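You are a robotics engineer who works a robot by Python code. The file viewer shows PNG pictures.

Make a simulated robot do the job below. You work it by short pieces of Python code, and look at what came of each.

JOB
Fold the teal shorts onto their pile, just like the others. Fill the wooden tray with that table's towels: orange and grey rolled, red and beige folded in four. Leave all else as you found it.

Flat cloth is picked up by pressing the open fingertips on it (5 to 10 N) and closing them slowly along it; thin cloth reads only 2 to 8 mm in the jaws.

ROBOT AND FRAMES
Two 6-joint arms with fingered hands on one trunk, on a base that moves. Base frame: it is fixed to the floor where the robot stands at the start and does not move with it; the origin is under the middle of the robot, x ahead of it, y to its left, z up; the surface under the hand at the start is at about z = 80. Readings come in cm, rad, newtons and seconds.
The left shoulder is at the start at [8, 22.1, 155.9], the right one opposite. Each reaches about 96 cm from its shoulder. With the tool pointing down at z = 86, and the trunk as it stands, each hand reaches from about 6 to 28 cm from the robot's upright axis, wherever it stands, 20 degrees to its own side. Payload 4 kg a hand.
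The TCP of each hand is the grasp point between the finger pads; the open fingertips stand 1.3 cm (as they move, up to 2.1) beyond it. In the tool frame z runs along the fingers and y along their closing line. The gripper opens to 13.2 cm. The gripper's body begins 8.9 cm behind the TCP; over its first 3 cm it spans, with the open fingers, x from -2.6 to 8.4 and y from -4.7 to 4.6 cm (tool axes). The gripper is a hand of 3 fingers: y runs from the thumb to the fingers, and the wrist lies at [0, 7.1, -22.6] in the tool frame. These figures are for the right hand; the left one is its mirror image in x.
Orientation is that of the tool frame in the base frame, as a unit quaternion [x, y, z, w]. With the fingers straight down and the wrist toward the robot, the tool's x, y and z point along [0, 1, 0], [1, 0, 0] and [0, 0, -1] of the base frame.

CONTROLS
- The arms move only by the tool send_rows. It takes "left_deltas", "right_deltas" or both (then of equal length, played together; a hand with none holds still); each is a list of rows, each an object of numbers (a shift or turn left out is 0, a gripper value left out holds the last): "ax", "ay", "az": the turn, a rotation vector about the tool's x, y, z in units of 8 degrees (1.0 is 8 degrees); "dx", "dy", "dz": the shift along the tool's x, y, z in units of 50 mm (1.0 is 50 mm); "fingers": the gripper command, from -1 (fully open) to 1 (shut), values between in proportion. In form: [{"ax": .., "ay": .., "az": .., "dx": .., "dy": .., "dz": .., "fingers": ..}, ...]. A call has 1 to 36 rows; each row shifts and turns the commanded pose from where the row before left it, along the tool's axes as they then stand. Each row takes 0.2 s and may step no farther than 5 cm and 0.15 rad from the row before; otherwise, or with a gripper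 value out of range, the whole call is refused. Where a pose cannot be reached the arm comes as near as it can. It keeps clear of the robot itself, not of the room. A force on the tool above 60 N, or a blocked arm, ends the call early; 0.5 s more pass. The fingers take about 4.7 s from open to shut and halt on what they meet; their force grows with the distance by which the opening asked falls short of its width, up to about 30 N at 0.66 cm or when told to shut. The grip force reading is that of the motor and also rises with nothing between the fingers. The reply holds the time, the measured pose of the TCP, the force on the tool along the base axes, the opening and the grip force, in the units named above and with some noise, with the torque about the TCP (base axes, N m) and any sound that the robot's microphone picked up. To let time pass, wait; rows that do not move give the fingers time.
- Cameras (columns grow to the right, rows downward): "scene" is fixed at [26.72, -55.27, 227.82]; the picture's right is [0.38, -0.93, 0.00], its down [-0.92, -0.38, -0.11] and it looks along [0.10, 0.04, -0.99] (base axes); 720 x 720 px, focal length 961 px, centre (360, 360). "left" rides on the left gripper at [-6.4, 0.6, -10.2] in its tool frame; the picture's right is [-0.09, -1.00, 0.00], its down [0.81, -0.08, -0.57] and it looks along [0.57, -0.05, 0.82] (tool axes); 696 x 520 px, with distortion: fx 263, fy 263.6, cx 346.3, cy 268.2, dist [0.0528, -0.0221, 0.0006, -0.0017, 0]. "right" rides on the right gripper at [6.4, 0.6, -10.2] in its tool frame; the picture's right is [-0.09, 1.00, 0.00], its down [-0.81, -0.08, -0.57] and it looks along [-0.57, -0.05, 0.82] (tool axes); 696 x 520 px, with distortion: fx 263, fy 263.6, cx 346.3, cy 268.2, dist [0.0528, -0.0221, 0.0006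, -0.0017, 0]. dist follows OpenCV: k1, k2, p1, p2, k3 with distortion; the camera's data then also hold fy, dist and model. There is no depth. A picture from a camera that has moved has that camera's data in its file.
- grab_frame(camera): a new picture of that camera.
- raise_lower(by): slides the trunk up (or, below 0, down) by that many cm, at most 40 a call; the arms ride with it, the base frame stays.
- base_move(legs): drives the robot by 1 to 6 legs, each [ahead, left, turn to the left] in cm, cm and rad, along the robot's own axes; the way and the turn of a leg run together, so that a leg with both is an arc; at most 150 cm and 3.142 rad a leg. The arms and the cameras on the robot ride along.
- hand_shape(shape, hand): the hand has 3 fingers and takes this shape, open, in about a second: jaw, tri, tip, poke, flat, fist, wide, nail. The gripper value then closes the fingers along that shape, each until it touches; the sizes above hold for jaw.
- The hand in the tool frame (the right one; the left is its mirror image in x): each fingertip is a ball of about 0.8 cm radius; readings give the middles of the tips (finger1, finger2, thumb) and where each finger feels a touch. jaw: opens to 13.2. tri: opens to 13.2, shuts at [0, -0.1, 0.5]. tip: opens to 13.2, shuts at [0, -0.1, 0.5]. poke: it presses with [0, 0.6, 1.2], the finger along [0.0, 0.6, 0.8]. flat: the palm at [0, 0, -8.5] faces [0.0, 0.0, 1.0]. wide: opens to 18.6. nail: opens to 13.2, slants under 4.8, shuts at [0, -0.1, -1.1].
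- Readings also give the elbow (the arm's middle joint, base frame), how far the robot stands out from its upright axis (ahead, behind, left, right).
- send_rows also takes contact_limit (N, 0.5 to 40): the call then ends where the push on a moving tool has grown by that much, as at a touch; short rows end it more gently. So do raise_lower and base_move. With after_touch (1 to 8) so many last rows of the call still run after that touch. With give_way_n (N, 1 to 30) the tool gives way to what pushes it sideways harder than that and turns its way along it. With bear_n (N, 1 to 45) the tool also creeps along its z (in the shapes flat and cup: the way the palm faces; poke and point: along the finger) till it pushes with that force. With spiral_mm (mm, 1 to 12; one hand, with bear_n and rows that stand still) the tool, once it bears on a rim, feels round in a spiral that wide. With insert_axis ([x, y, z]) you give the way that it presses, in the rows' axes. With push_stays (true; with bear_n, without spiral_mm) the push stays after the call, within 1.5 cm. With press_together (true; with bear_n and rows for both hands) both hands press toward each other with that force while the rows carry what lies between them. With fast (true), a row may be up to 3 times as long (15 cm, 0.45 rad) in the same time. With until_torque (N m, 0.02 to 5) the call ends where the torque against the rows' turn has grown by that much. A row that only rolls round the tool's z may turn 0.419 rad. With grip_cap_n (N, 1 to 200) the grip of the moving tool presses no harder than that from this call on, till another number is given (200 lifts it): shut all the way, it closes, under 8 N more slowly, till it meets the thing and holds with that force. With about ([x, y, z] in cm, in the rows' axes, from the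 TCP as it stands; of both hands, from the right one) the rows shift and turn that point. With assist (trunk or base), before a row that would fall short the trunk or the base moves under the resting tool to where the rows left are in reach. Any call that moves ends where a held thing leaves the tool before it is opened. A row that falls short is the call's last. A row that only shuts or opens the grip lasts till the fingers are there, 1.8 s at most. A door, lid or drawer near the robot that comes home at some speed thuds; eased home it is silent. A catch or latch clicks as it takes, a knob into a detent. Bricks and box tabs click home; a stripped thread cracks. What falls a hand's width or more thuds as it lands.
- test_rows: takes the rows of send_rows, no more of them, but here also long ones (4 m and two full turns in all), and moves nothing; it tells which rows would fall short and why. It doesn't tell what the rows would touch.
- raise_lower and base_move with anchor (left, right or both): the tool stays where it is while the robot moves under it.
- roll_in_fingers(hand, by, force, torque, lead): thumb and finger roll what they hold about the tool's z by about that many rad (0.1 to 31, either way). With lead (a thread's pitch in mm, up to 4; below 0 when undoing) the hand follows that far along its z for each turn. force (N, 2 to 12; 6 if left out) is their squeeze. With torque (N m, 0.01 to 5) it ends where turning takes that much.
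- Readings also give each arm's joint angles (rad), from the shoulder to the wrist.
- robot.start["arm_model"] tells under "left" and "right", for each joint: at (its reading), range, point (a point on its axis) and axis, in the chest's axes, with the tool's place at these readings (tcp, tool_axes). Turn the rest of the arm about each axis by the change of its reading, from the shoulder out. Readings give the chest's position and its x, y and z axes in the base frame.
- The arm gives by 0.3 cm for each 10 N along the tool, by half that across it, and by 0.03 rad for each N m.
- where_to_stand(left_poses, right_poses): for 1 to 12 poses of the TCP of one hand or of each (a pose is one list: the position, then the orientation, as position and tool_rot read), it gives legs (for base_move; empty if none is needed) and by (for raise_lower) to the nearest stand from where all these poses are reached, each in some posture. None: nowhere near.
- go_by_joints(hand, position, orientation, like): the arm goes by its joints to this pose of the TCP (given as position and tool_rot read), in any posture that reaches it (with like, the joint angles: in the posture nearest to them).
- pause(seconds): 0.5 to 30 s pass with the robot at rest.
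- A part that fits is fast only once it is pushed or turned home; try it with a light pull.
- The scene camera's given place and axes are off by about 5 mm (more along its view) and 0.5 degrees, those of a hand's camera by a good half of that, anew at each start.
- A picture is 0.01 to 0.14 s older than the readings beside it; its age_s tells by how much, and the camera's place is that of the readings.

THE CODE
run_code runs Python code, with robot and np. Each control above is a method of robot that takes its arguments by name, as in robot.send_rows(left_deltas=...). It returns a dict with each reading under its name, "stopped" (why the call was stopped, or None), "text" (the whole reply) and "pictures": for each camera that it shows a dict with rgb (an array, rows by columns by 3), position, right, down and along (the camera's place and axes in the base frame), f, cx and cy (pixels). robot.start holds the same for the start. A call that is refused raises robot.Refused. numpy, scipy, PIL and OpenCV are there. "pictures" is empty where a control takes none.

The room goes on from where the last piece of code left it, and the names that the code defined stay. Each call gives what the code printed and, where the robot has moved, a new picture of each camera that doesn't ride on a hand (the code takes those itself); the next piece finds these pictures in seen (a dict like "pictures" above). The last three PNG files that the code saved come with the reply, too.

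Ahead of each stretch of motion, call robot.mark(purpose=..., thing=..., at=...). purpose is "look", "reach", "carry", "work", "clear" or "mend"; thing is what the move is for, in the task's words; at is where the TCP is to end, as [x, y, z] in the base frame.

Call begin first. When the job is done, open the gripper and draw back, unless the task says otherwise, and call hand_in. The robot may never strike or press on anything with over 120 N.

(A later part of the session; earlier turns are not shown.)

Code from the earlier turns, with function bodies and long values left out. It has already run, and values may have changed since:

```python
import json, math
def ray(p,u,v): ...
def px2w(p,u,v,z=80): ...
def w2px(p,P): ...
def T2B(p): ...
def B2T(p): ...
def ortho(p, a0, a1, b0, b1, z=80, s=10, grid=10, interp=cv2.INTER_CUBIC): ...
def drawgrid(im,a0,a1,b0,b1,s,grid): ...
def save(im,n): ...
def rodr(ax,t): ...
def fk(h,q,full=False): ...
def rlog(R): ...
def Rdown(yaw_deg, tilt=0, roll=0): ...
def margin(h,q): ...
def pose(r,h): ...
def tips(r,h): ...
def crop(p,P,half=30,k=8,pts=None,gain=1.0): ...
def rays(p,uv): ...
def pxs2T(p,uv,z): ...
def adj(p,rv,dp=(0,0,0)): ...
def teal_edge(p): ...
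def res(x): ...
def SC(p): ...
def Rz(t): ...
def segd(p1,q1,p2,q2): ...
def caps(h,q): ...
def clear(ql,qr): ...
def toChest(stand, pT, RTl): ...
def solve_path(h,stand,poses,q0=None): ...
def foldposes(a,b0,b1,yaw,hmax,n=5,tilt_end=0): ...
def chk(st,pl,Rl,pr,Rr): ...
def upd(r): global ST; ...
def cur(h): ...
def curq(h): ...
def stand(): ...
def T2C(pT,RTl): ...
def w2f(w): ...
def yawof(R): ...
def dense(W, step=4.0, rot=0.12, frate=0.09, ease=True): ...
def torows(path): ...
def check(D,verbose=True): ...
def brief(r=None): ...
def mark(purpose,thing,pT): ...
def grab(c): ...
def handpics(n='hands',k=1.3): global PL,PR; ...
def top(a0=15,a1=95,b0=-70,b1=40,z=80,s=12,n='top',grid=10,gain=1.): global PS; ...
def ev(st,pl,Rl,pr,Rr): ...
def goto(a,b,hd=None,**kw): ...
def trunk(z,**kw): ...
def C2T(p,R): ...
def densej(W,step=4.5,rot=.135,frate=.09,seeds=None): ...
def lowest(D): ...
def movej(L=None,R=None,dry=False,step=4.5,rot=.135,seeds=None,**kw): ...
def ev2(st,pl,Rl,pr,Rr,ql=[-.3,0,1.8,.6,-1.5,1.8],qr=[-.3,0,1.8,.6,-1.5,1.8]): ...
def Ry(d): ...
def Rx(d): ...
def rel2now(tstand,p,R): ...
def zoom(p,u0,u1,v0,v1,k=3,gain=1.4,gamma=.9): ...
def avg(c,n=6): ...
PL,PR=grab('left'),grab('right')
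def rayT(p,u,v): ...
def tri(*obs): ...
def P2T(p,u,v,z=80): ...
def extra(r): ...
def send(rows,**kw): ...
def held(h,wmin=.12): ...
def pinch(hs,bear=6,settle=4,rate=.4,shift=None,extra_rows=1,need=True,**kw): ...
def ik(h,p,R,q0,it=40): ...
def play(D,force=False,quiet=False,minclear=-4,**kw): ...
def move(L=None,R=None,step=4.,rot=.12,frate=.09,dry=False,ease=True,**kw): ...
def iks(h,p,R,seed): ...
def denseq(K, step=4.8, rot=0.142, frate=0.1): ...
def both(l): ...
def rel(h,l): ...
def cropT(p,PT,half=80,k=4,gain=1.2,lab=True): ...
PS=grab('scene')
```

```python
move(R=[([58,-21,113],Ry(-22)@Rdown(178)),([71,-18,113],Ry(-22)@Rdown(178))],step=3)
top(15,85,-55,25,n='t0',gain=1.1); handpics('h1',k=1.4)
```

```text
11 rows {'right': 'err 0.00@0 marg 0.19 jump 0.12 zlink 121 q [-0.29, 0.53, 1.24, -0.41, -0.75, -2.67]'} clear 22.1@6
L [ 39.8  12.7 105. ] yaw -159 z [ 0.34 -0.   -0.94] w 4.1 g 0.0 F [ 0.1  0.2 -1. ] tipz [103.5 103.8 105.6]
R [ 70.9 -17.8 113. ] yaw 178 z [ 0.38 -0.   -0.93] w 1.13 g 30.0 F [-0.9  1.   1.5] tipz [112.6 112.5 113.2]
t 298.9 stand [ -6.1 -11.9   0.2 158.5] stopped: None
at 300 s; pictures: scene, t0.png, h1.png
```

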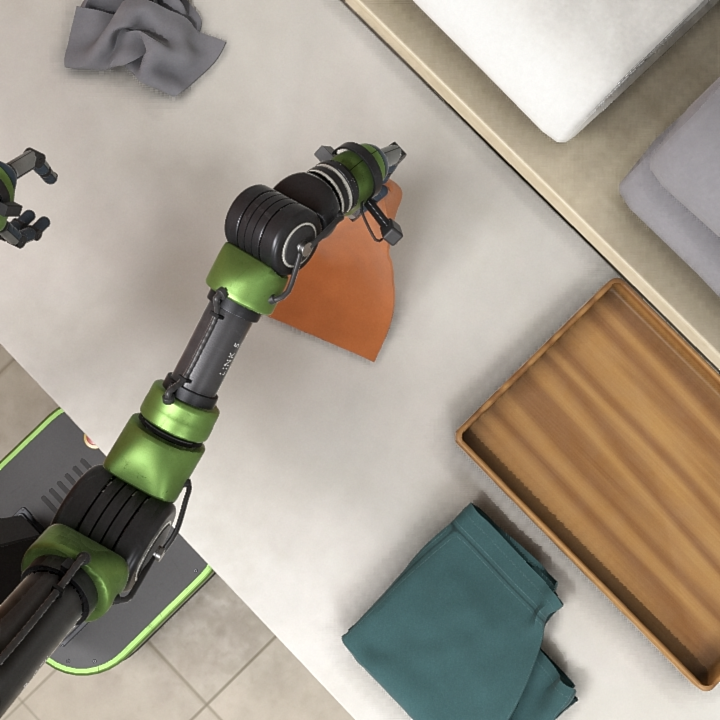

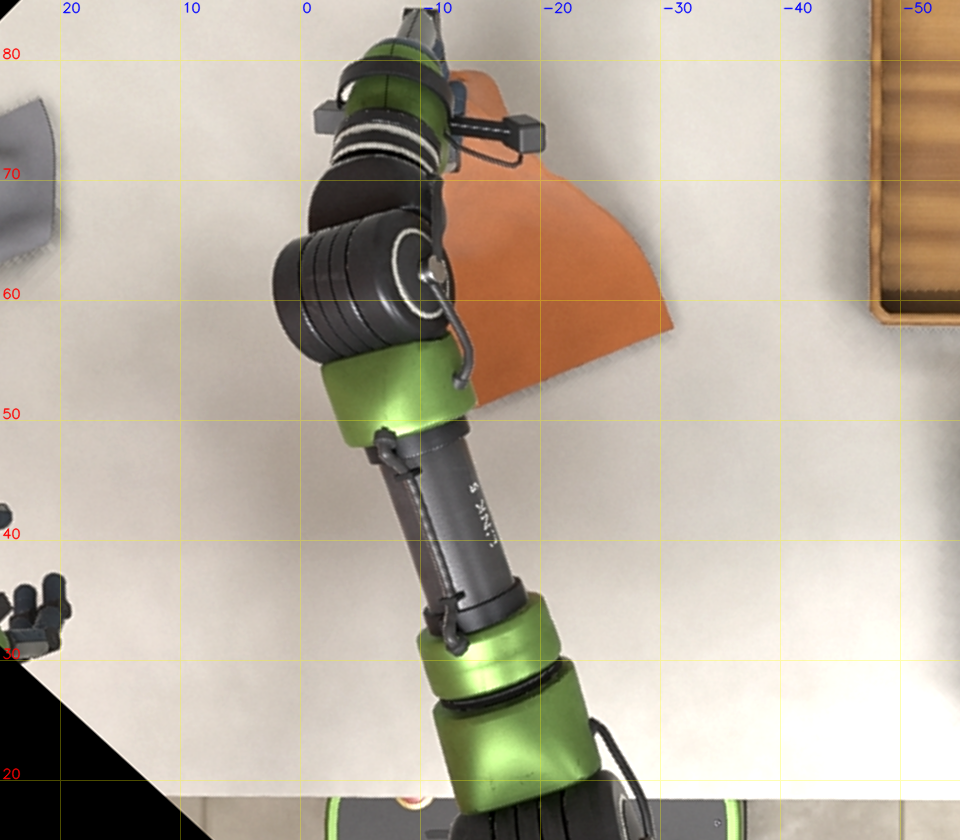

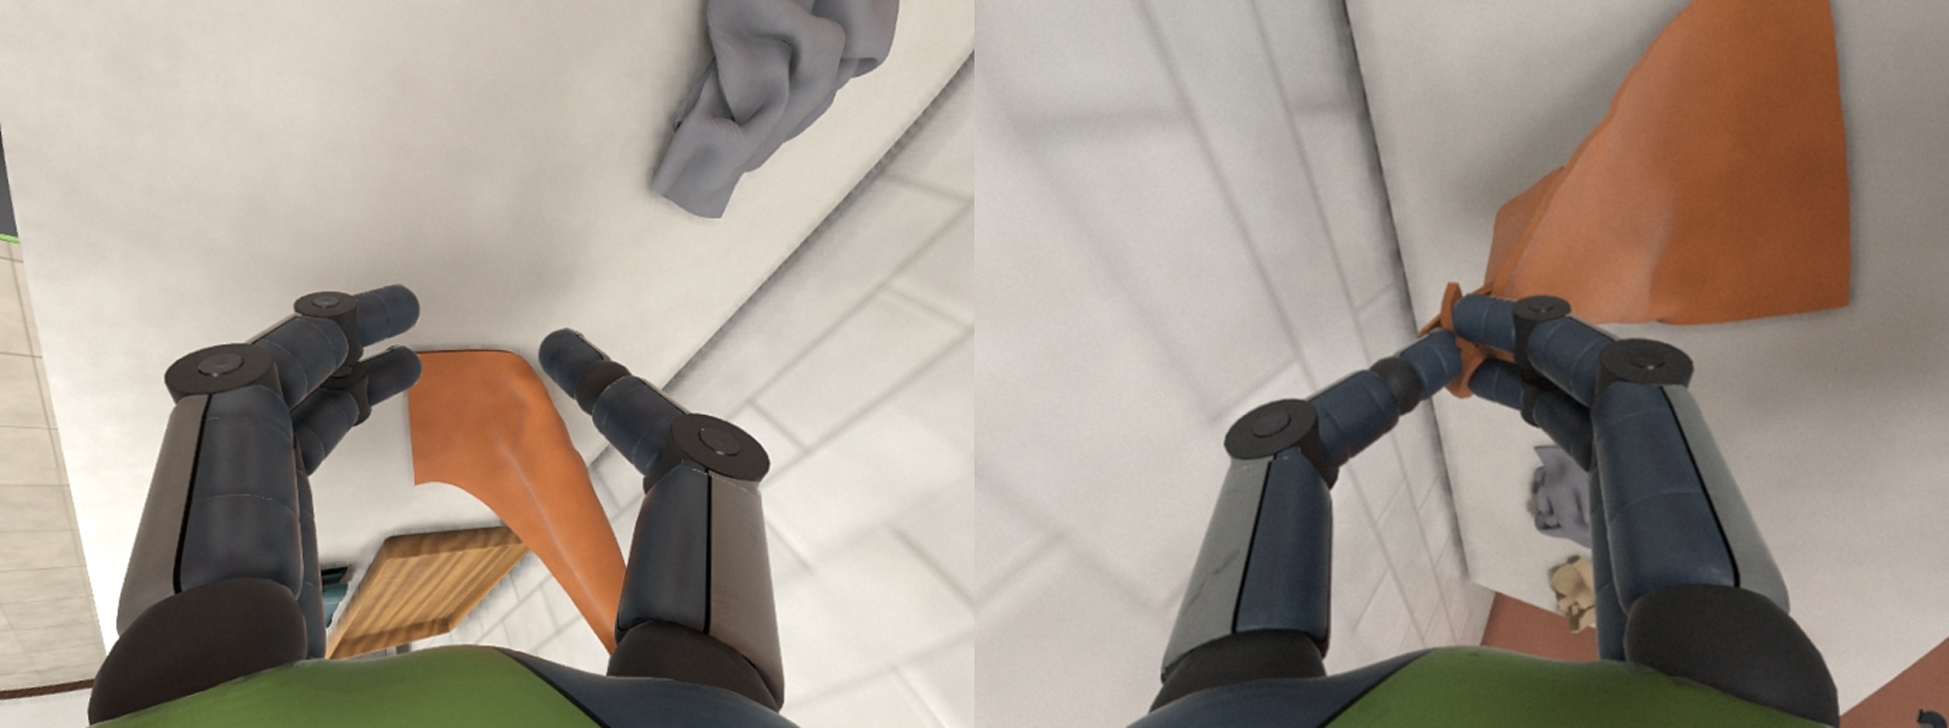

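```python
trunk(143)
move(R=[([71,-20,89],Ry(-14)@Rdown(178)),([71,-20,89.5],None,3),([63,-25,97],Ry(-8)@Rdown(-175),3)],step=3)
top(25,90,-55,25,n='t0',gain=1.1); handpics('h1',k=1.4)
```

```text
L [39.8 12.7 89.5] yaw -159 z [ 0.34  0.   -0.94] w 4.1 g 0.0 F [ 0.1  0.4 -0.9] tipz [88.1 88.3 90.1]
R [ 71.  -17.8  97.6] yaw 178 z [ 0.38  0.   -0.93] w 1.13 g 29.8 F [-0.5  1.   2.4] tipz [97.2 97.2 97.8]
t 304.6 stand [ -6.1 -11.9   0.2 143. ] stopped: None
15 rows {'right': 'err 1.55@15 marg 0.00 jump 0.17 zlink 109 q [-0.16, 0.41, 1.52, -0.07, -1.09, -3.0]'} clear 22.8@0
Traceback (most recent call last):
  File "code75", line 3, in <module>
    move(R=[([71,-20,89],Ry(-14)@Rdown(178)),([71,-20,89.5],None,3),([63,-25,97],Ry(-8)@Rdown(-175),3)],step=3)
    ~~~~^^^^^^^^^^^^^^^^^^^^^^^^^^^^^^^^^^^^^^^^^^^^^^^^^^^^^^^^^^^^^^^^^^^^^^^^^^^^^^^^^^^^^^^^^^^^^^^^^^^^^^^
  File "code50", line 19, in move
    return play(D,**kw)
  File "code50", line 9, in play
    raise RuntimeError('path not ok: '+t.split('\n')[0])
RuntimeError: path not ok: right hand would fall short: row 14 (row 14: joint 6 at its end (1 is at the shoulder); short by 1.1 cm and 0.017 rad; the last pose is in reach with the trunk moved by 15.0 cm; with assist the robot looks for a place from which the rows are in reach)
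at 305 s; pictures: scene
```

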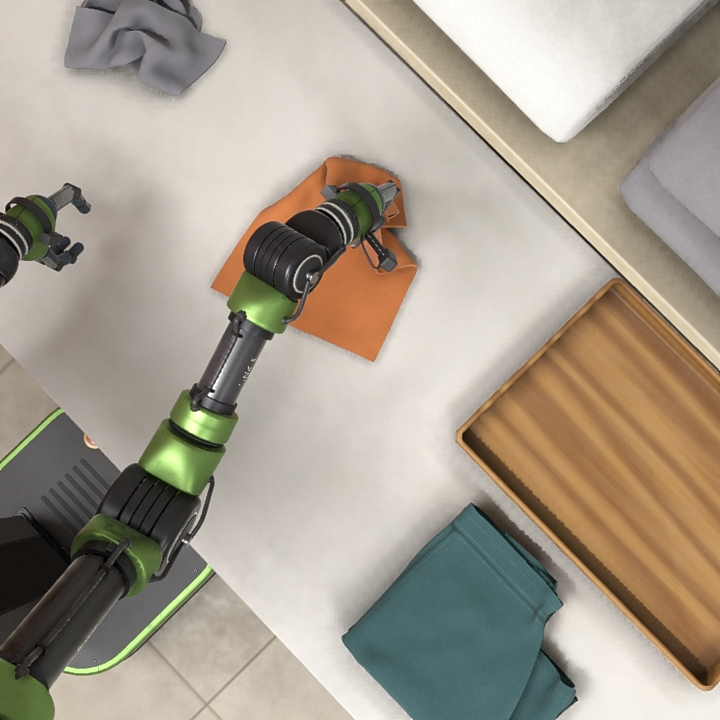

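```python
print(brief()); print(stand()); print(cur('left')[0],cur('right')[0]); print(curq('left'),curq('right'))
import inspect
top(15,100,-60,50,80.5,8,'t.png')
```

```text
L [39.8 12.7 89.5] yaw -159 z [ 0.34  0.   -0.94] w 4.1 g 0.0 F [ 0.1  0.4 -0.9] tipz [88.1 88.3 90.1]
R [ 71.  -17.8  97.6] yaw 178 z [ 0.38  0.   -0.93] w 1.13 g 29.8 F [-0.5  1.   2.4] tipz [97.2 97.2 97.8]
t 304.6 stand [ -6.1 -11.9   0.2 143. ] stopped: None
None
(np.float64(-6.13919575780747), np.float64(-11.85156004276731), 0.2450548342611384, 142.99)
[39.80608247 12.70872921 89.54      ] [ 70.9620472  -17.75542615  97.64      ]
[-0.003 -0.386  2.119 -0.342 -0.749 -2.609] [-0.295  0.52   1.267 -0.417 -0.766 -2.663]
at 305 s; pictures: t.png.png
```

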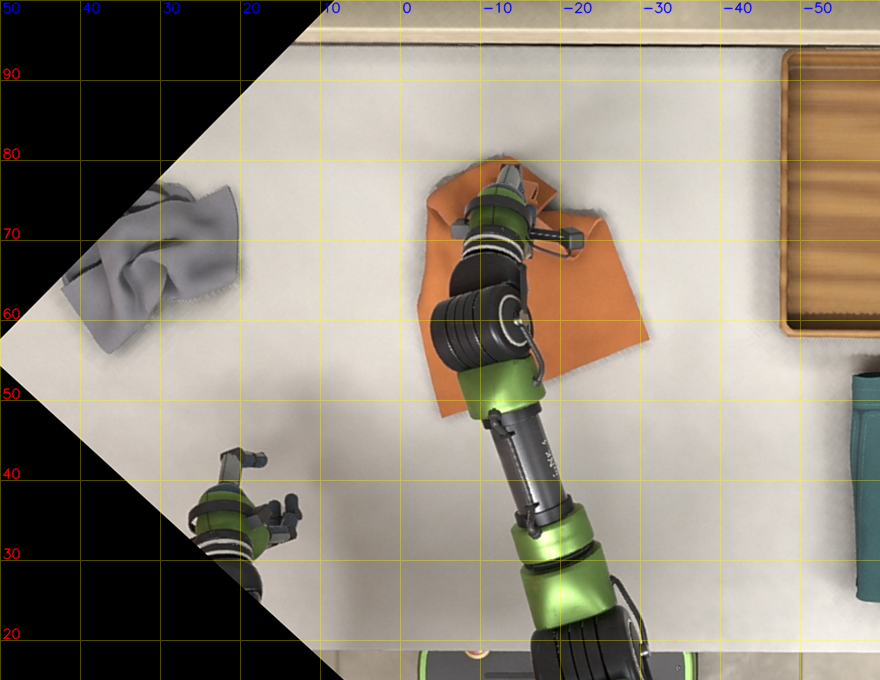

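```python
handpics('h')
```

```text
at 305 s; pictures: h.png
```

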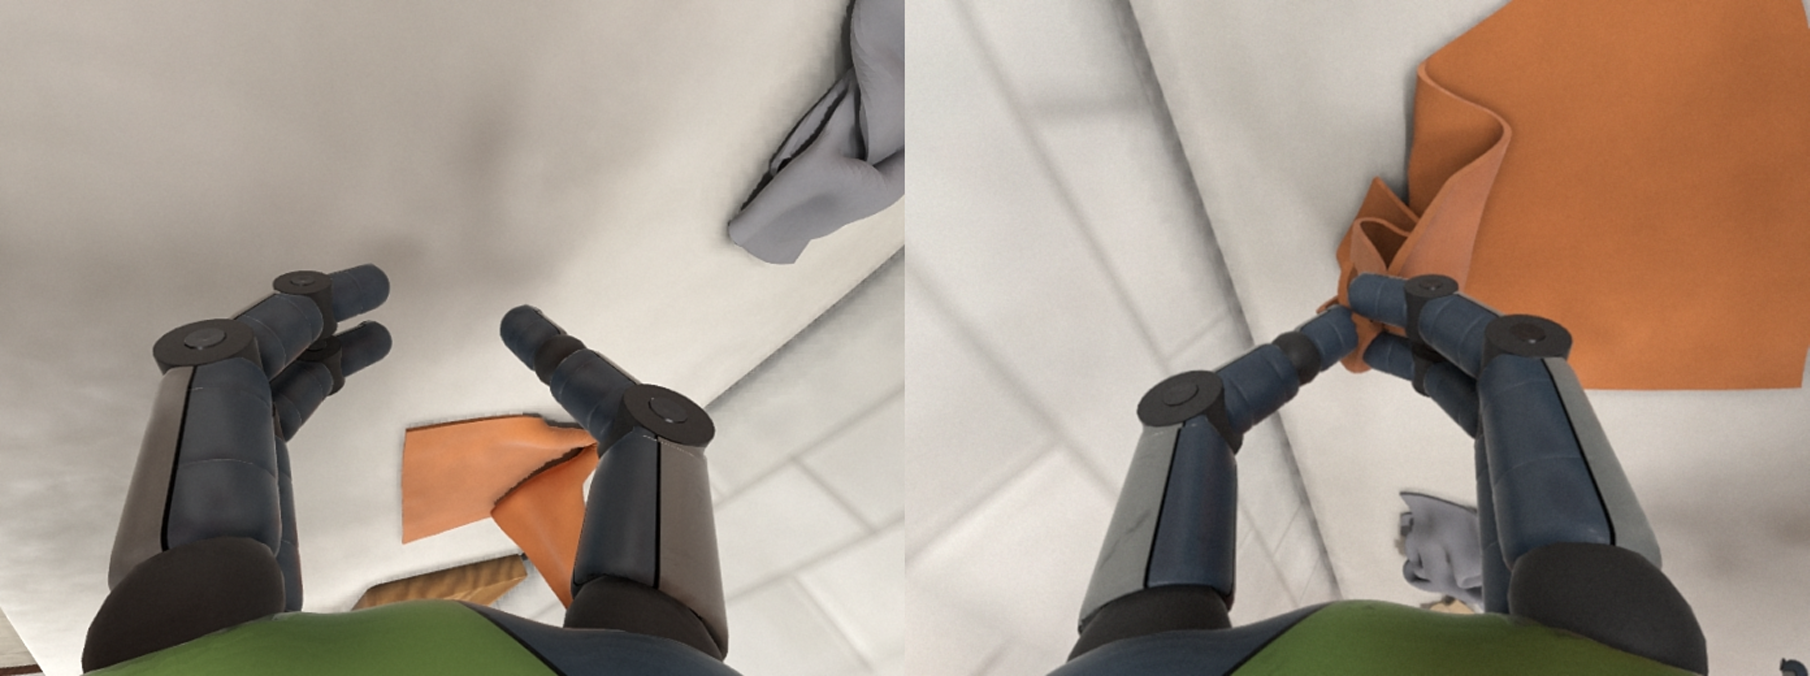

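```python
print([ (j['range']) for j in robot.start['arm_model']['right']['joints']] if 'joints' in robot.start['arm_model']['right'] else robot.start['arm_model']['right'])
Q180=[-.3,0,1.8,-.3,-1,-2.6]
for cz in (140,150,160):
  for x in (25,32,40,50):
    out=[]
    for p in (-70,-60,-50,-40,-20,0,30,55):
        r=ev2((0,0,0,cz),[x,8.5,84],Ry(-p)@Rdown(180),[x,-8.5,84],Ry(-p)@Rdown(180),Q180,Q180)
        out.append(f'{p}:'+('-' if len(r)==2 else f'{r[0]:.0f}/{min(r[1],r[2]):.2f}'))
    print(cz,x,' '.join(out))
print()
for st in [(-6.1,-11.9,0.2,143),(-2,-22,0,143),(-2,-30,12,143),(0,-35,18,143),(0,-39,22,143)]:
    print(st,ev2(st,[48.5,-7.8,82],Rdown(202),[57,-28.2,82],Rdown(202),Q180,Q180), ev2(st,[48.5,-7.8,82],Rdown(195),[57,-28.2,82],Rdown(190),Q180,Q180))
```

```text
{'at': [0.73513, 0.35273, 0.0, 1.14825, -0.49463, -2.00503, -0.82921], 'range': [[-1.8675, 1.8675], [-1.15192, 2.16421], [0.0, 0.0], [0.03491, 2.56563], [-2.86234, 2.86234], [-2.00713, 2.00713], [-3.00197, 3.00197]], 'point': [[7.58, -21.8, 10.43], [7.61, -21.82, 0.07], [10.52, -24.44, -10.48], [19.94, -32.95, -33.76], [27.86, -40.1, -38.28], [45.07, -55.67, -39.83], [40.59, -55.68, -45.21]], 'axis': [[0.0025, -0.0017, -1.0], [-0.6707, -0.7417, -0.0004], [0.0, 0.0, 0.0], [-0.6707, -0.7417, -0.0004], [0.7401, -0.6692, -0.0668], [-0.5669, -0.6742, 0.4733], [-0.6396, -0.0019, -0.7687]], 'slides': [False, False, False, False, False, False, False], 'tcp': [38.09, -55.72, -62.42], 'tool_axes': [[0.0, 1.0, -0.0025], [1.0, 0.0, 0.0042], [0.0042, -0.0025, -1.0]]}
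140 25 -70:- -60:4/0.03 -50:4/0.12 -40:4/0.23 -20:4/0.37 0:4/0.30 30:4/0.26 55:-
140 32 -70:- -60:4/0.05 -50:4/0.12 -40:4/0.22 -20:4/0.34 0:4/0.38 30:4/0.48 55:4/0.40
140 40 -70:4/0.10 -60:4/0.12 -50:4/0.16 -40:4/0.18 -20:4/0.23 0:4/0.39 30:4/0.55 55:4/0.64
140 50 -70:- -60:4/0.08 -50:4/0.10 -40:4/0.12 -20:4/0.16 0:4/0.25 30:4/0.70 55:4/0.82
150 25 -70:4/0.20 -60:4/0.24 -50:4/0.28 -40:4/0.34 -20:4/0.55 0:4/0.60 30:4/0.26 55:-
150 32 -70:4/0.14 -60:4/0.17 -50:4/0.21 -40:4/0.25 -20:4/0.39 0:4/0.69 30:4/0.62 55:4/0.40
150 40 -70:- -60:4/0.11 -50:4/0.14 -40:4/0.18 -20:4/0.27 0:4/0.51 30:4/0.74 55:4/0.79
150 50 -70:- -60:- -50:- -40:4/0.12 -20:4/0.19 0:4/0.35 30:4/0.94 55:4/0.56
160 25 -70:- -60:4/0.19 -50:4/0.26 -40:4/0.34 -20:4/0.62 0:4/0.71 30:4/0.26 55:-
160 32 -70:- -60:- -50:4/0.18 -40:4/0.25 -20:4/0.45 0:4/0.82 30:4/0.74 55:4/0.39
160 40 -70:- -60:- -50:- -40:4/0.18 -20:4/0.33 0:4/0.70 30:4/0.89 55:4/0.54
160 50 -70:- -60:- -50:- -40:- -20:4/0.25 0:4/0.53 30:4/0.91 55:-

(-6.1, -11.9, 0.2, 143) (True, False) (True, False)
(-2, -22, 0, 143) (True, False) (8.4, 0.47, 0.05, [-0.26, -0.04, 1.69, -0.38, -1.06, -2.53], [-0.33, 0.23, 1.37, -0.12, -0.91, -2.95])
(-2, -30, 12, 143) (True, False) (8.5, 0.26, 0.24, [-0.28, 0.06, 1.58, -0.25, -0.99, -2.75], [-0.27, 0.18, 1.44, -0.24, -0.95, -2.76])
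(0, -35, 18, 143) (9.1, 0.29, 0.09, [-0.28, 0.08, 1.56, -0.27, -0.99, -2.72], [-0.25, 0.12, 1.51, -0.14, -0.95, -2.92]) (8.5, 0.12, 0.37, [-0.26, 0.07, 1.57, -0.17, -0.96, -2.88], [-0.29, 0.13, 1.5, -0.32, -1.0, -2.63])
(0, -39, 22, 143) (9.1, 0.18, 0.18, [-0.26, 0.13, 1.5, -0.21, -0.96, -2.82], [-0.26, 0.14, 1.49, -0.2, -0.95, -2.83]) (8.5, 0.01, 0.45, [-0.24, 0.13, 1.5, -0.1, -0.94, -2.99], [-0.29, 0.15, 1.47, -0.37, -1.02, -2.55])
at 305 s; pictures: none, as the robot has not moved
```

```python
TS=(0,-37,20,143)
Dc=np.array([47.6,-5.1,80]); Ec=np.array([57.7,-31,80])
e=(Ec-Dc)/np.linalg.norm(Ec-Dc); nrm=np.array([e[1],-e[0],0]); print(nrm, math.degrees(math.atan2(nrm[1],nrm[0])))
gl=Dc+e*3.2-nrm*1.3; gr=Ec-e*3.2-nrm*1.3
pl,Rl=rel2now(TS,gl+[0,0,8],Rdown(201,3)); pr,Rr=rel2now(TS,gr+[0,0,8],Rdown(201,3)); print(pl,pr)
mark('clear','orange towel',pr)
move(R=[([71.5,-18.5,88],Ry(-18)@Rdown(176)),(None,None,3.),([69,-19,96],Ry(-18)@Rdown(174)),((pr+[69,-19,104])/2,Ry(-8)@Rdown(176)),(pr,Rr)],
     L=[(None,),(None,),([42,9,90],None,3.),([46,3,89.5],Ry(-8)@Rdown(190)),(pl,Rl)])
top(15,100,-60,50,80.5,8,'t')
```

```text
[-0.93166673 -0.36331405  0.        ] -158.69613654636882
[50.82755108 -1.08136922 87.99      ] [ 51.40599259 -22.47319031  87.99      ]
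18 rows {'left': 'err 0.00@0 marg 0.20 jump 0.10 zlink 105 q [-0.28, 0.12, 1.68, -0.24, -1.08, -2.8]', 'right': 'err 0.01@2 marg 0.13 jump 0.21 zlink 106 q [-0.26, 0.13, 1.66, -0.18, -1.06, -2.88]'} clear 8.4@18
L [50.8 -1.1 87.9] yaw -179 z [ 0.05  0.   -1.  ] w 3.04 g 0.0 F [-0.1 -0.1 -1. ] tipz [87.3 87.4 87.6]
R [ 51.4 -22.7  88. ] yaw -179 z [ 0.05  0.   -1.  ] w 2.85 g 0.1 F [-0.1  0.8  1.4] tipz [87.4 87.3 87.8]
t 310.0 stand [ -6.1 -11.9   0.2 143. ] stopped: None
at 310 s; pictures: scene, t.png
```

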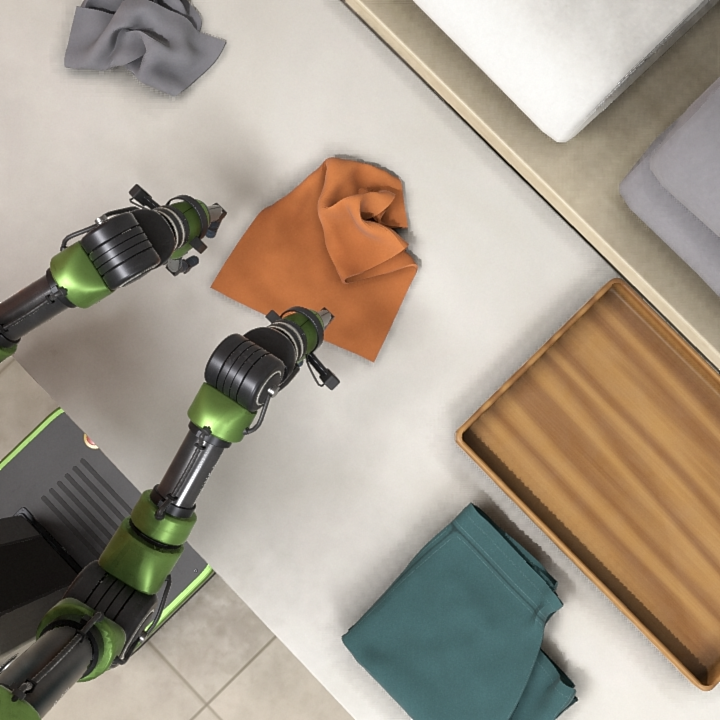

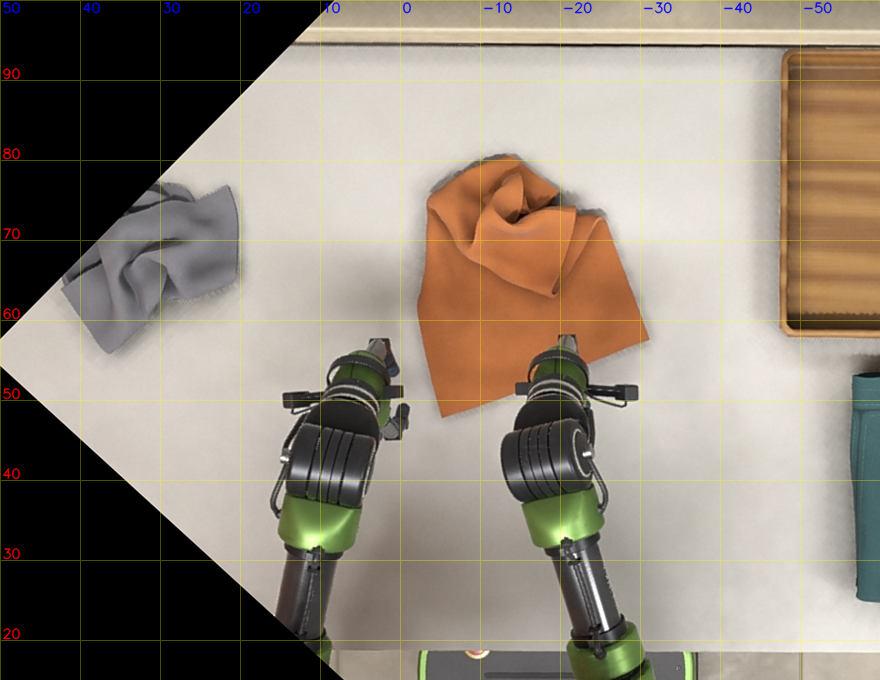

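```python
print(P2T(PS,211.5,287.5,80.4),P2T(PS,374.5,361,80.4))
mark('reach','orange towel',gr+[0,0,8])
goto(0,-37,20.5)
handpics('h'); PS=grab('scene')
save(np.hstack([cropT(PL,Dc,60,5),cropT(PR,Ec,60,5)]),'c')
```

```text
[47.9 -5.5 80.4] [ 57.8 -31.2  80.4]
L [49.7 -7.2 88. ] yaw -159 z [ 0.05  0.02 -1.  ] w 3.04 g 0.0 F [ 0.2  0.4 -0.3] tipz [87.4 87.4 87.7]
R [ 57.6 -27.2  88. ] yaw -159 z [ 0.04  0.02 -1.  ] w 2.85 g 0.0 F [-0.4  0.6  1.1] tipz [87.4 87.3 87.7]
t 312.3 stand [  0.2 -36.7  20.2 143. ] stopped: None
at 312 s; pictures: scene, h.png, c.png
```

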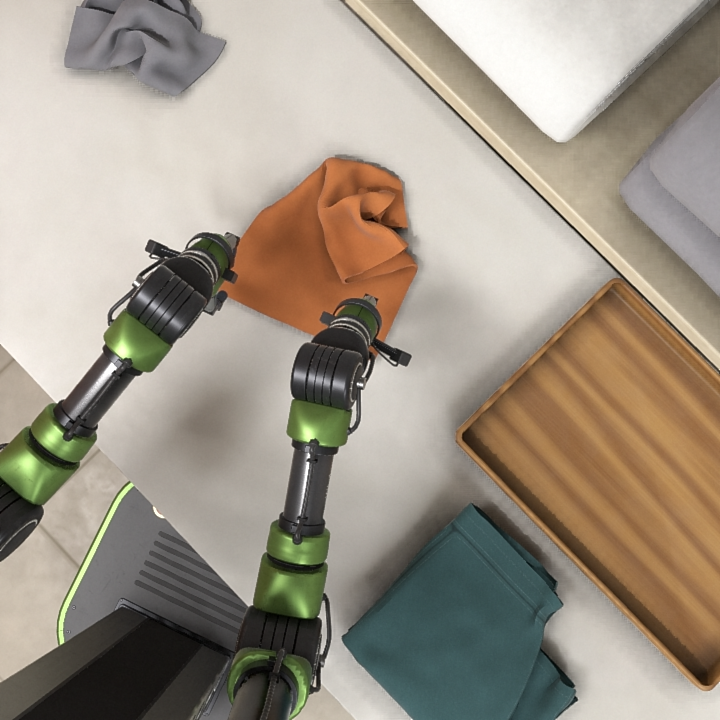

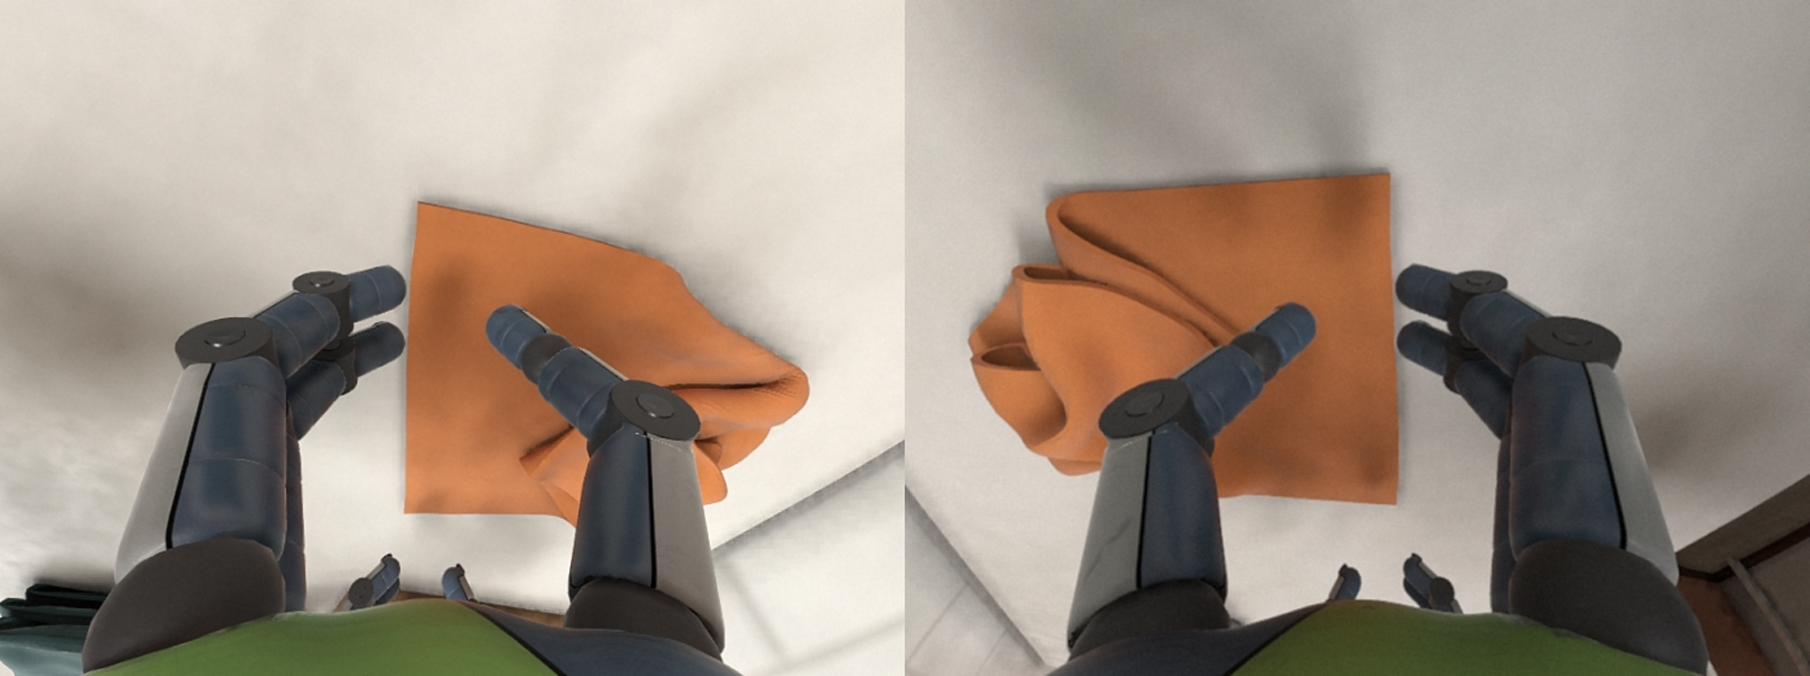

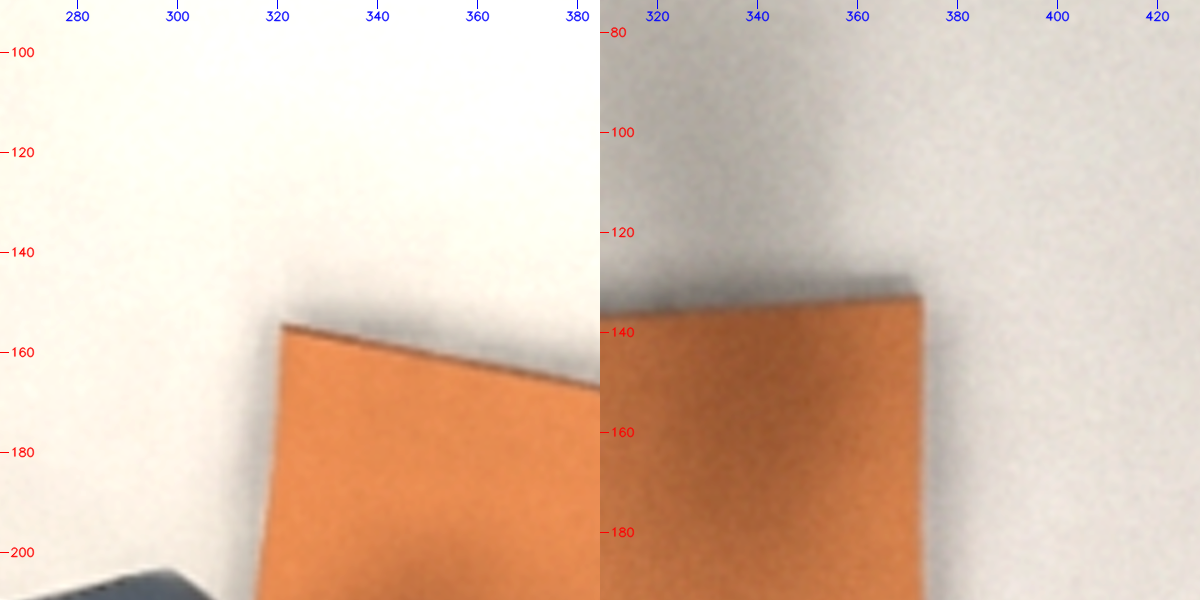

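```python
Dc=P2T(PL,321,154.5,80.4); Ec=P2T(PR,373,132.5,80.4); print(Dc,Ec,tri((PL,321,154.5),(PR,(1396-905)/1.3,504/1.3)),tri((PR,373,132.5),(PL,405/1.3,513/1.3)))
e=(Ec-Dc)/np.linalg.norm(Ec-Dc); nrm=np.array([e[1],-e[0],0]); yw=math.degrees(math.atan2(nrm[1],nrm[0]))%360; print(yw,np.linalg.norm(Ec-Dc))
gl=Dc+e*3.3-nrm*1.2; gr=Ec-e*3.3-nrm*1.2; gl[2]=gr[2]=81.9
mark('reach','orange towel',gr)
move(L=[(gl+[0,0,2],Rdown(yw,3),3.),(gl,)],R=[(gr+[0,0,2],Rdown(yw,3),3.),(gr,)],step=2.5)
pinch(['left','right'],bear=5)
handpics('h')
```

```text
[47.4 -5.3 80.4] [ 57.6 -31.2  80.4] (array([47.6, -5.3, 80.2]), [0.18, 0.18]) (array([ 57.5, -31.2,  80.2]), [0.05, 0.05])
201.49563104446548 27.836127604248404
3 rows {'left': 'err 0.00@0 marg 0.22 jump 0.06 zlink 104 q [-0.3, 0.11, 1.51, -0.28, -0.91, -2.73]', 'right': 'err 0.00@0 marg 0.13 jump 0.06 zlink 104 q [-0.25, 0.11, 1.51, -0.2, -0.89, -2.85]'} clear 8.2@3
L [49.7 -7.9 81.9] yaw -159 z [ 0.05  0.02 -1.  ] w 3.04 g 0.1 F [ 0.2 -0.  -0.5] tipz [81.3 81.3 81.6]
R [ 57.5 -27.6  81.9] yaw -158 z [ 0.05  0.02 -1.  ] w 2.85 g 0.0 F [-0.5  0.9  1.2] tipz [81.3 81.2 81.7]
t 314.1 stand [  0.2 -36.7  20.2 143. ] stopped: None
L [49.7 -7.8 81.3] yaw -159 z [ 0.05  0.02 -1.  ] w 0.86 g 29.7 F [ 1.3 -0.4  4.6] tipz [80.9 80.8 81.2]
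R [ 57.5 -27.5  81.4] yaw -158 z [ 0.06  0.02 -1.  ] w 0.7 g 30.4 F [0.2 1.6 3.7] tipz [81.  81.  81.3]
t 319.8 stand [  0.2 -36.7  20.2 143. ] stopped: None
at 320 s; pictures: scene, h.png
```

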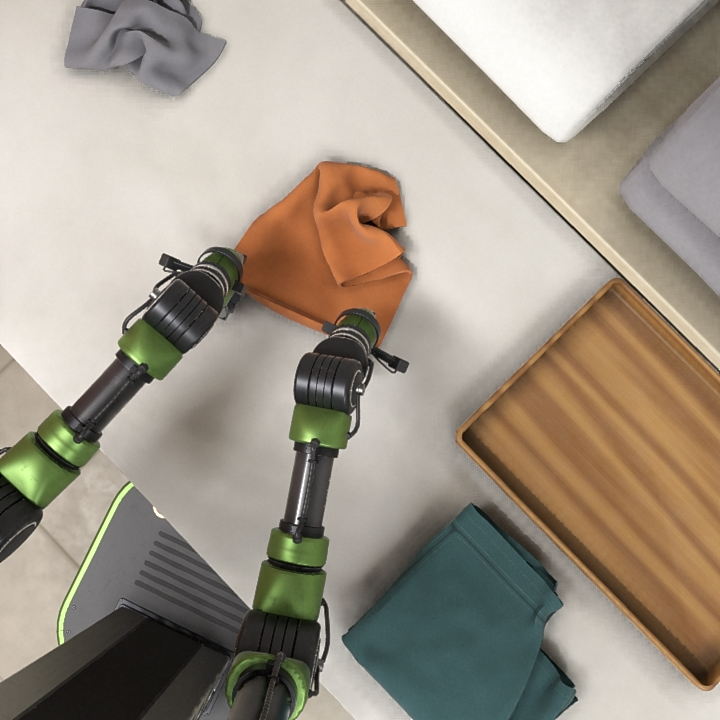

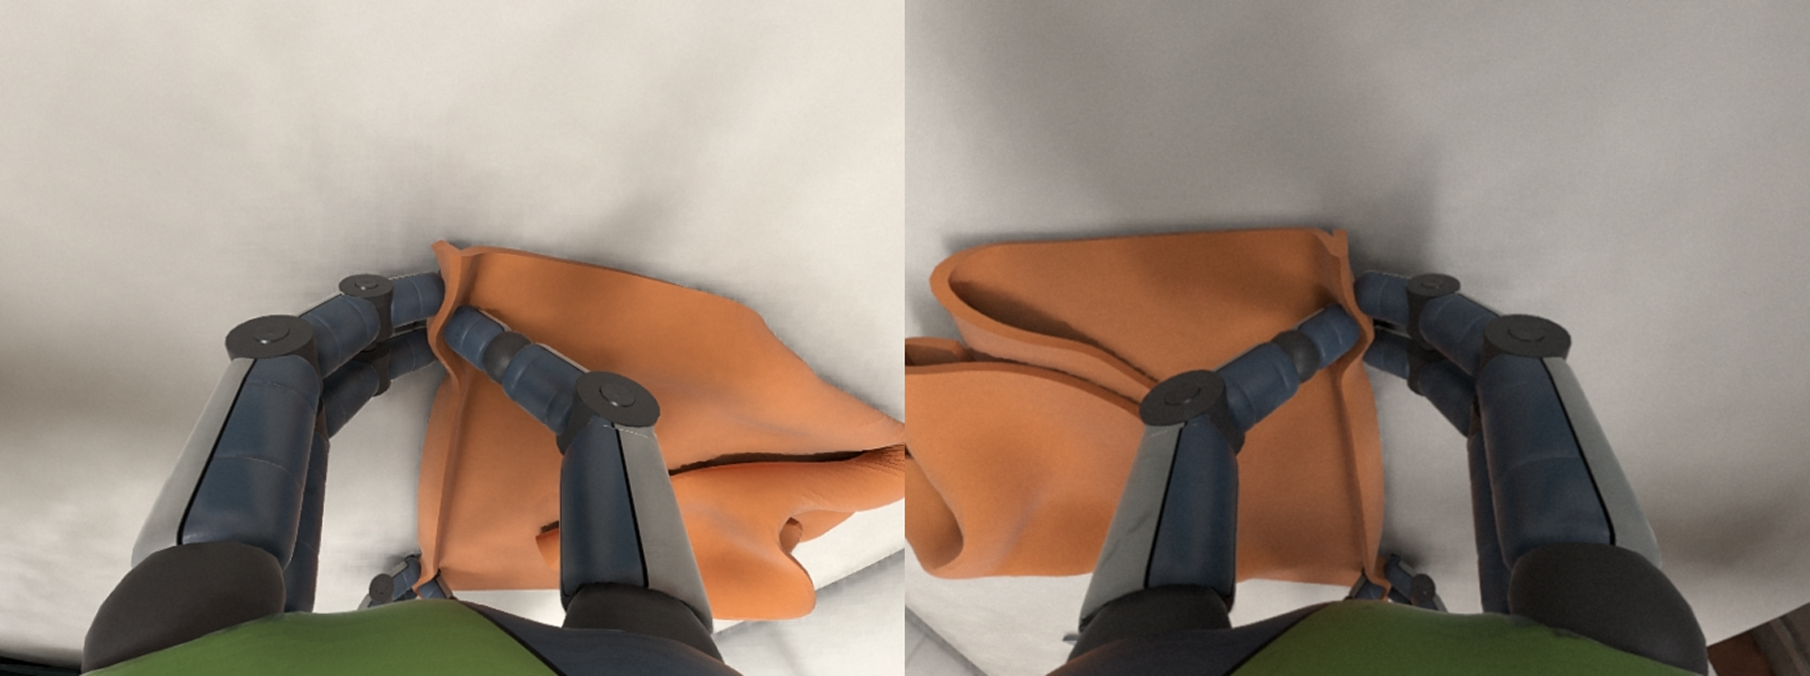

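```python
WF=[0,0,0]
def setW(a,b,hd): WF[:]=[a,b,hd]
def Wp(x,y,z): return Rz(math.radians(WF[2]))@np.array([x,y,0.])+[WF[0],WF[1],z]
def T2W(p): return Rz(-math.radians(WF[2]))@(np.array(p,float)-[WF[0],WF[1],0])
def WR(pitch=0,yaw=180): return Rz(math.radians(WF[2]))@Ry(-pitch)@Rdown(yaw)
def pair(l,yc=0):
    # (x,z,pitch,halfspan[,w])
    o={'L':[],'R':[]}
    for t in l:
        x,z,p,hs=t[:4]; w=t[4] if len(t)>4 else None
        o['L'].append((Wp(x,yc+hs,z),WR(p),w)); o['R'].append((Wp(x,yc-hs,z),WR(p),w))
    return o
s=stand(); setW(s[0],s[1],s[2]); print(T2W(cur('left')[0]),T2W(cur('right')[0]))
up=[(58,88,8,10.65),(63,105,32,10.7),(70,122,55,10.75),(72,128,62,10.75)]
D=move(**pair(up),dry=True)
```

```text
[56.46734187 10.02623567 81.3       ] [ 56.95940602 -11.07930798  81.36      ]
15 rows {'left': 'err 0.00@0 marg 0.15 jump 0.10 zlink 104 q [-0.28, 0.37, 2.04, -0.44, -0.67, -2.85]', 'right': 'err 0.00@0 marg 0.15 jump 0.10 zlink 104 q [-0.26, 0.37, 2.05, -0.42, -0.67, -2.86]'} clear 8.1@0
every row is in reach
at 320 s; pictures: scene
```

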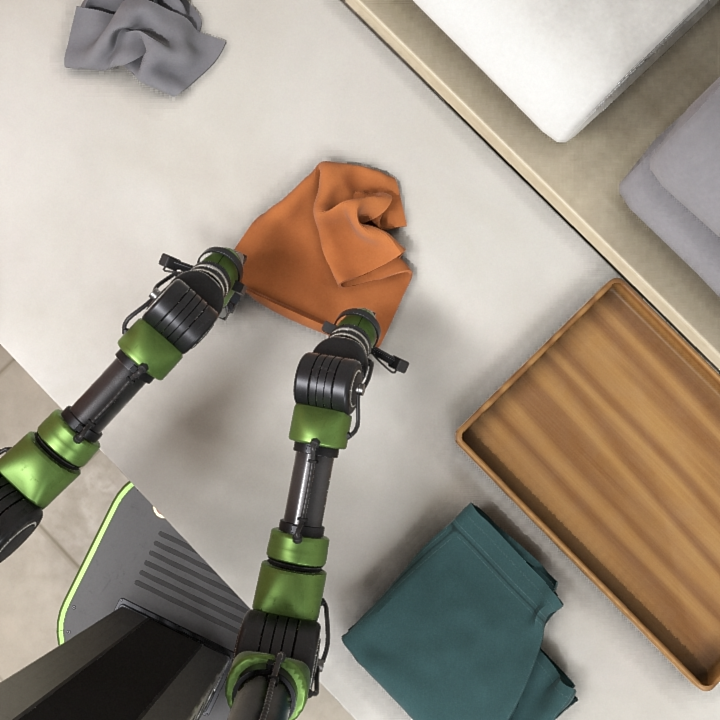

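```python
mark('work','orange towel',Wp(72,-10.7,128))
move(**pair([(58,88,8,10.6),(63,105,32,10.65),(70,122,55,10.7),(72,129,62,10.7)]))
handpics('h')
```

```text
15 rows {'left': 'err 0.00@0 marg 0.14 jump 0.10 zlink 104 q [-0.28, 0.39, 2.05, -0.43, -0.7, -2.86]', 'right': 'err 0.00@0 marg 0.13 jump 0.10 zlink 104 q [-0.26, 0.38, 2.05, -0.41, -0.69, -2.87]'} clear 8.1@0
L [ 64.   -1.8 128.9] yaw -159 z [ 0.83  0.3  -0.47] w 0.82 g 29.8 F [-0.2 -2.9 -4.2] tipz [128.2 128.  129.5]
R [ 71.6 -21.8 128.9] yaw -160 z [ 0.83  0.31 -0.47] w 0.7 g 30.5 F [-4.   4.2  3.1] tipz [128.2 128.1 129.5]
t 323.3 stand [  0.2 -36.7  20.2 143. ] stopped: None
at 323 s; pictures: scene, h.png
```

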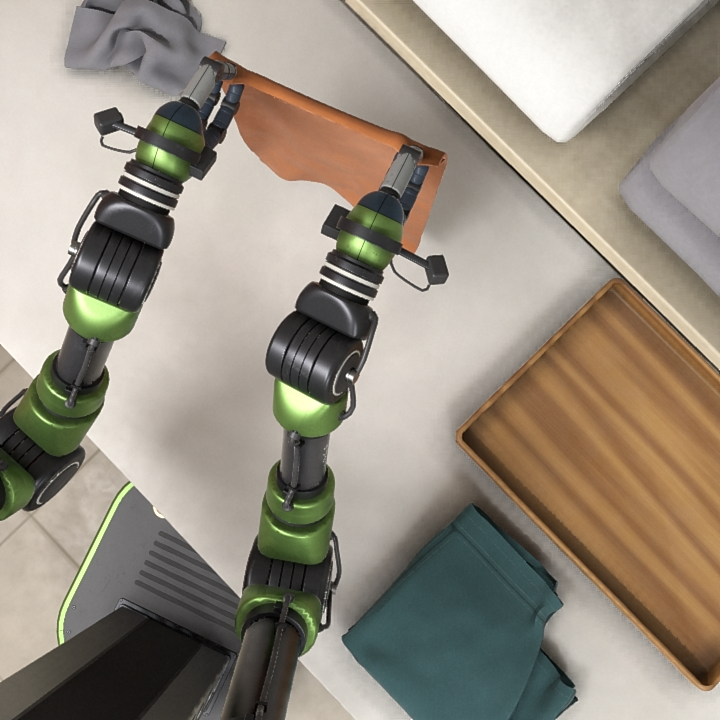

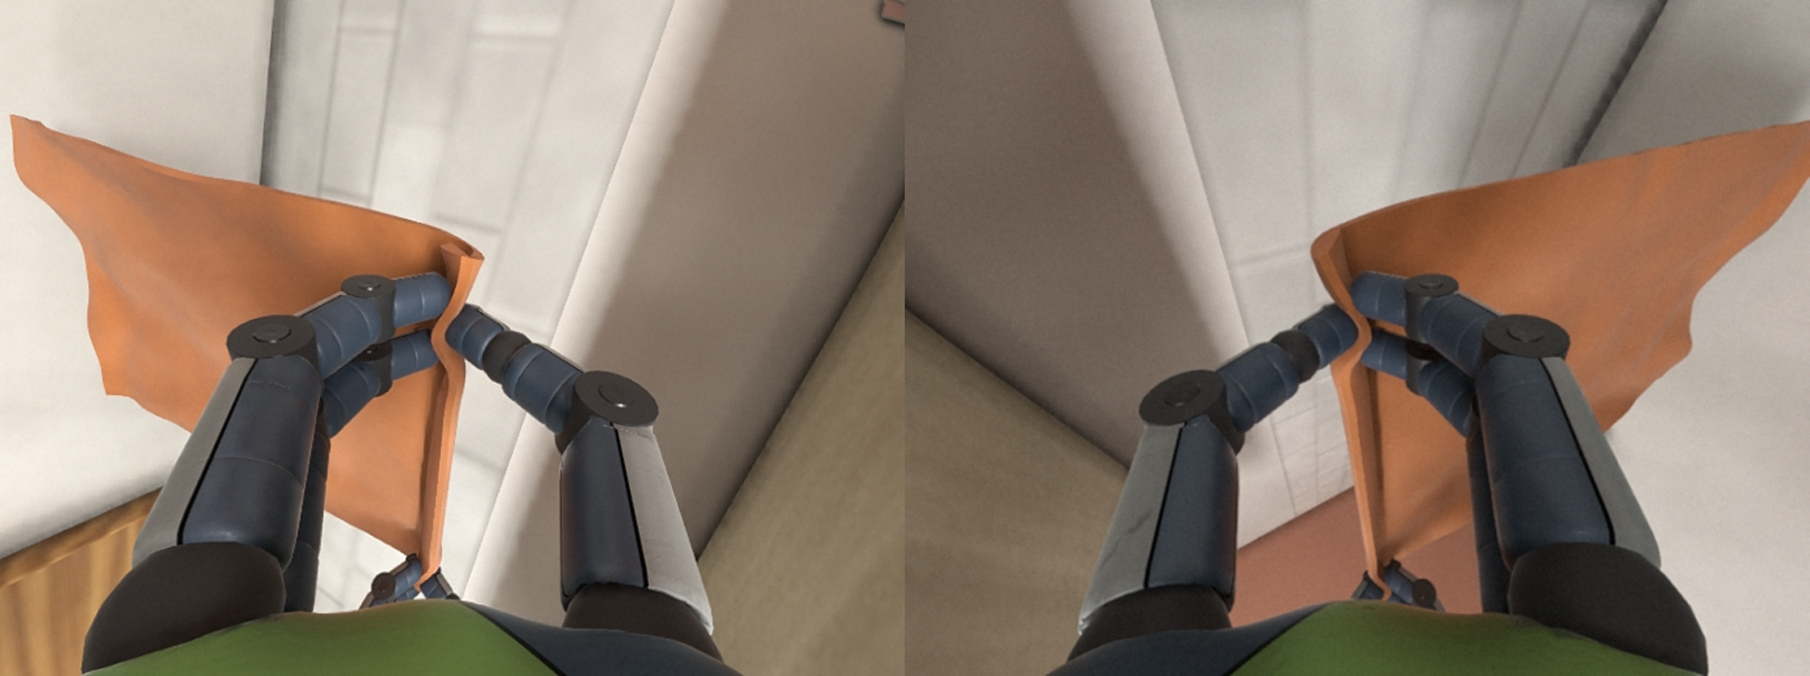

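```python
print(T2W(tri((PL,12/1.3,116/1.3),(PR,(1612-905)/1.3,428/1.3))[0]))
mark('work','orange towel',Wp(30,-10.6,85))
move(**pair([(70,124.5,58,10.6),(62,116,50,10.6),(50,104,42,10.6),(38,92,32,10.6),(30,85,22,10.6)]),step=3.2)
handpics('h'); top(10,90,-60,20,80.5,10,'t')
```

```text
[73.22689859 14.01126784 98.8       ]
22 rows {'left': 'err 0.01@1 marg 0.15 jump 0.09 zlink 103 q [-1.02, -0.65, 2.11, -1.07, -1.03, -1.74]', 'right': 'err 0.01@1 marg 0.13 jump 0.09 zlink 103 q [-1.0, -0.66, 2.11, -1.07, -1.01, -1.74]'} clear 8.1@4
L [ 24.7 -16.4  84.9] yaw -160 z [ 0.35  0.13 -0.93] w 0.74 g 29.8 F [ 0.8 -0.9 -1.2] tipz [84.5 84.2 85. ]
R [ 32.  -36.2  85. ] yaw -160 z [ 0.35  0.13 -0.93] w 0.7 g 30.1 F [-1.5  2.1  1.5] tipz [84.4 84.4 85.1]
t 328.5 stand [  0.2 -36.7  20.2 143. ] stopped: None
at 328 s; pictures: scene, h.png, t.png
```

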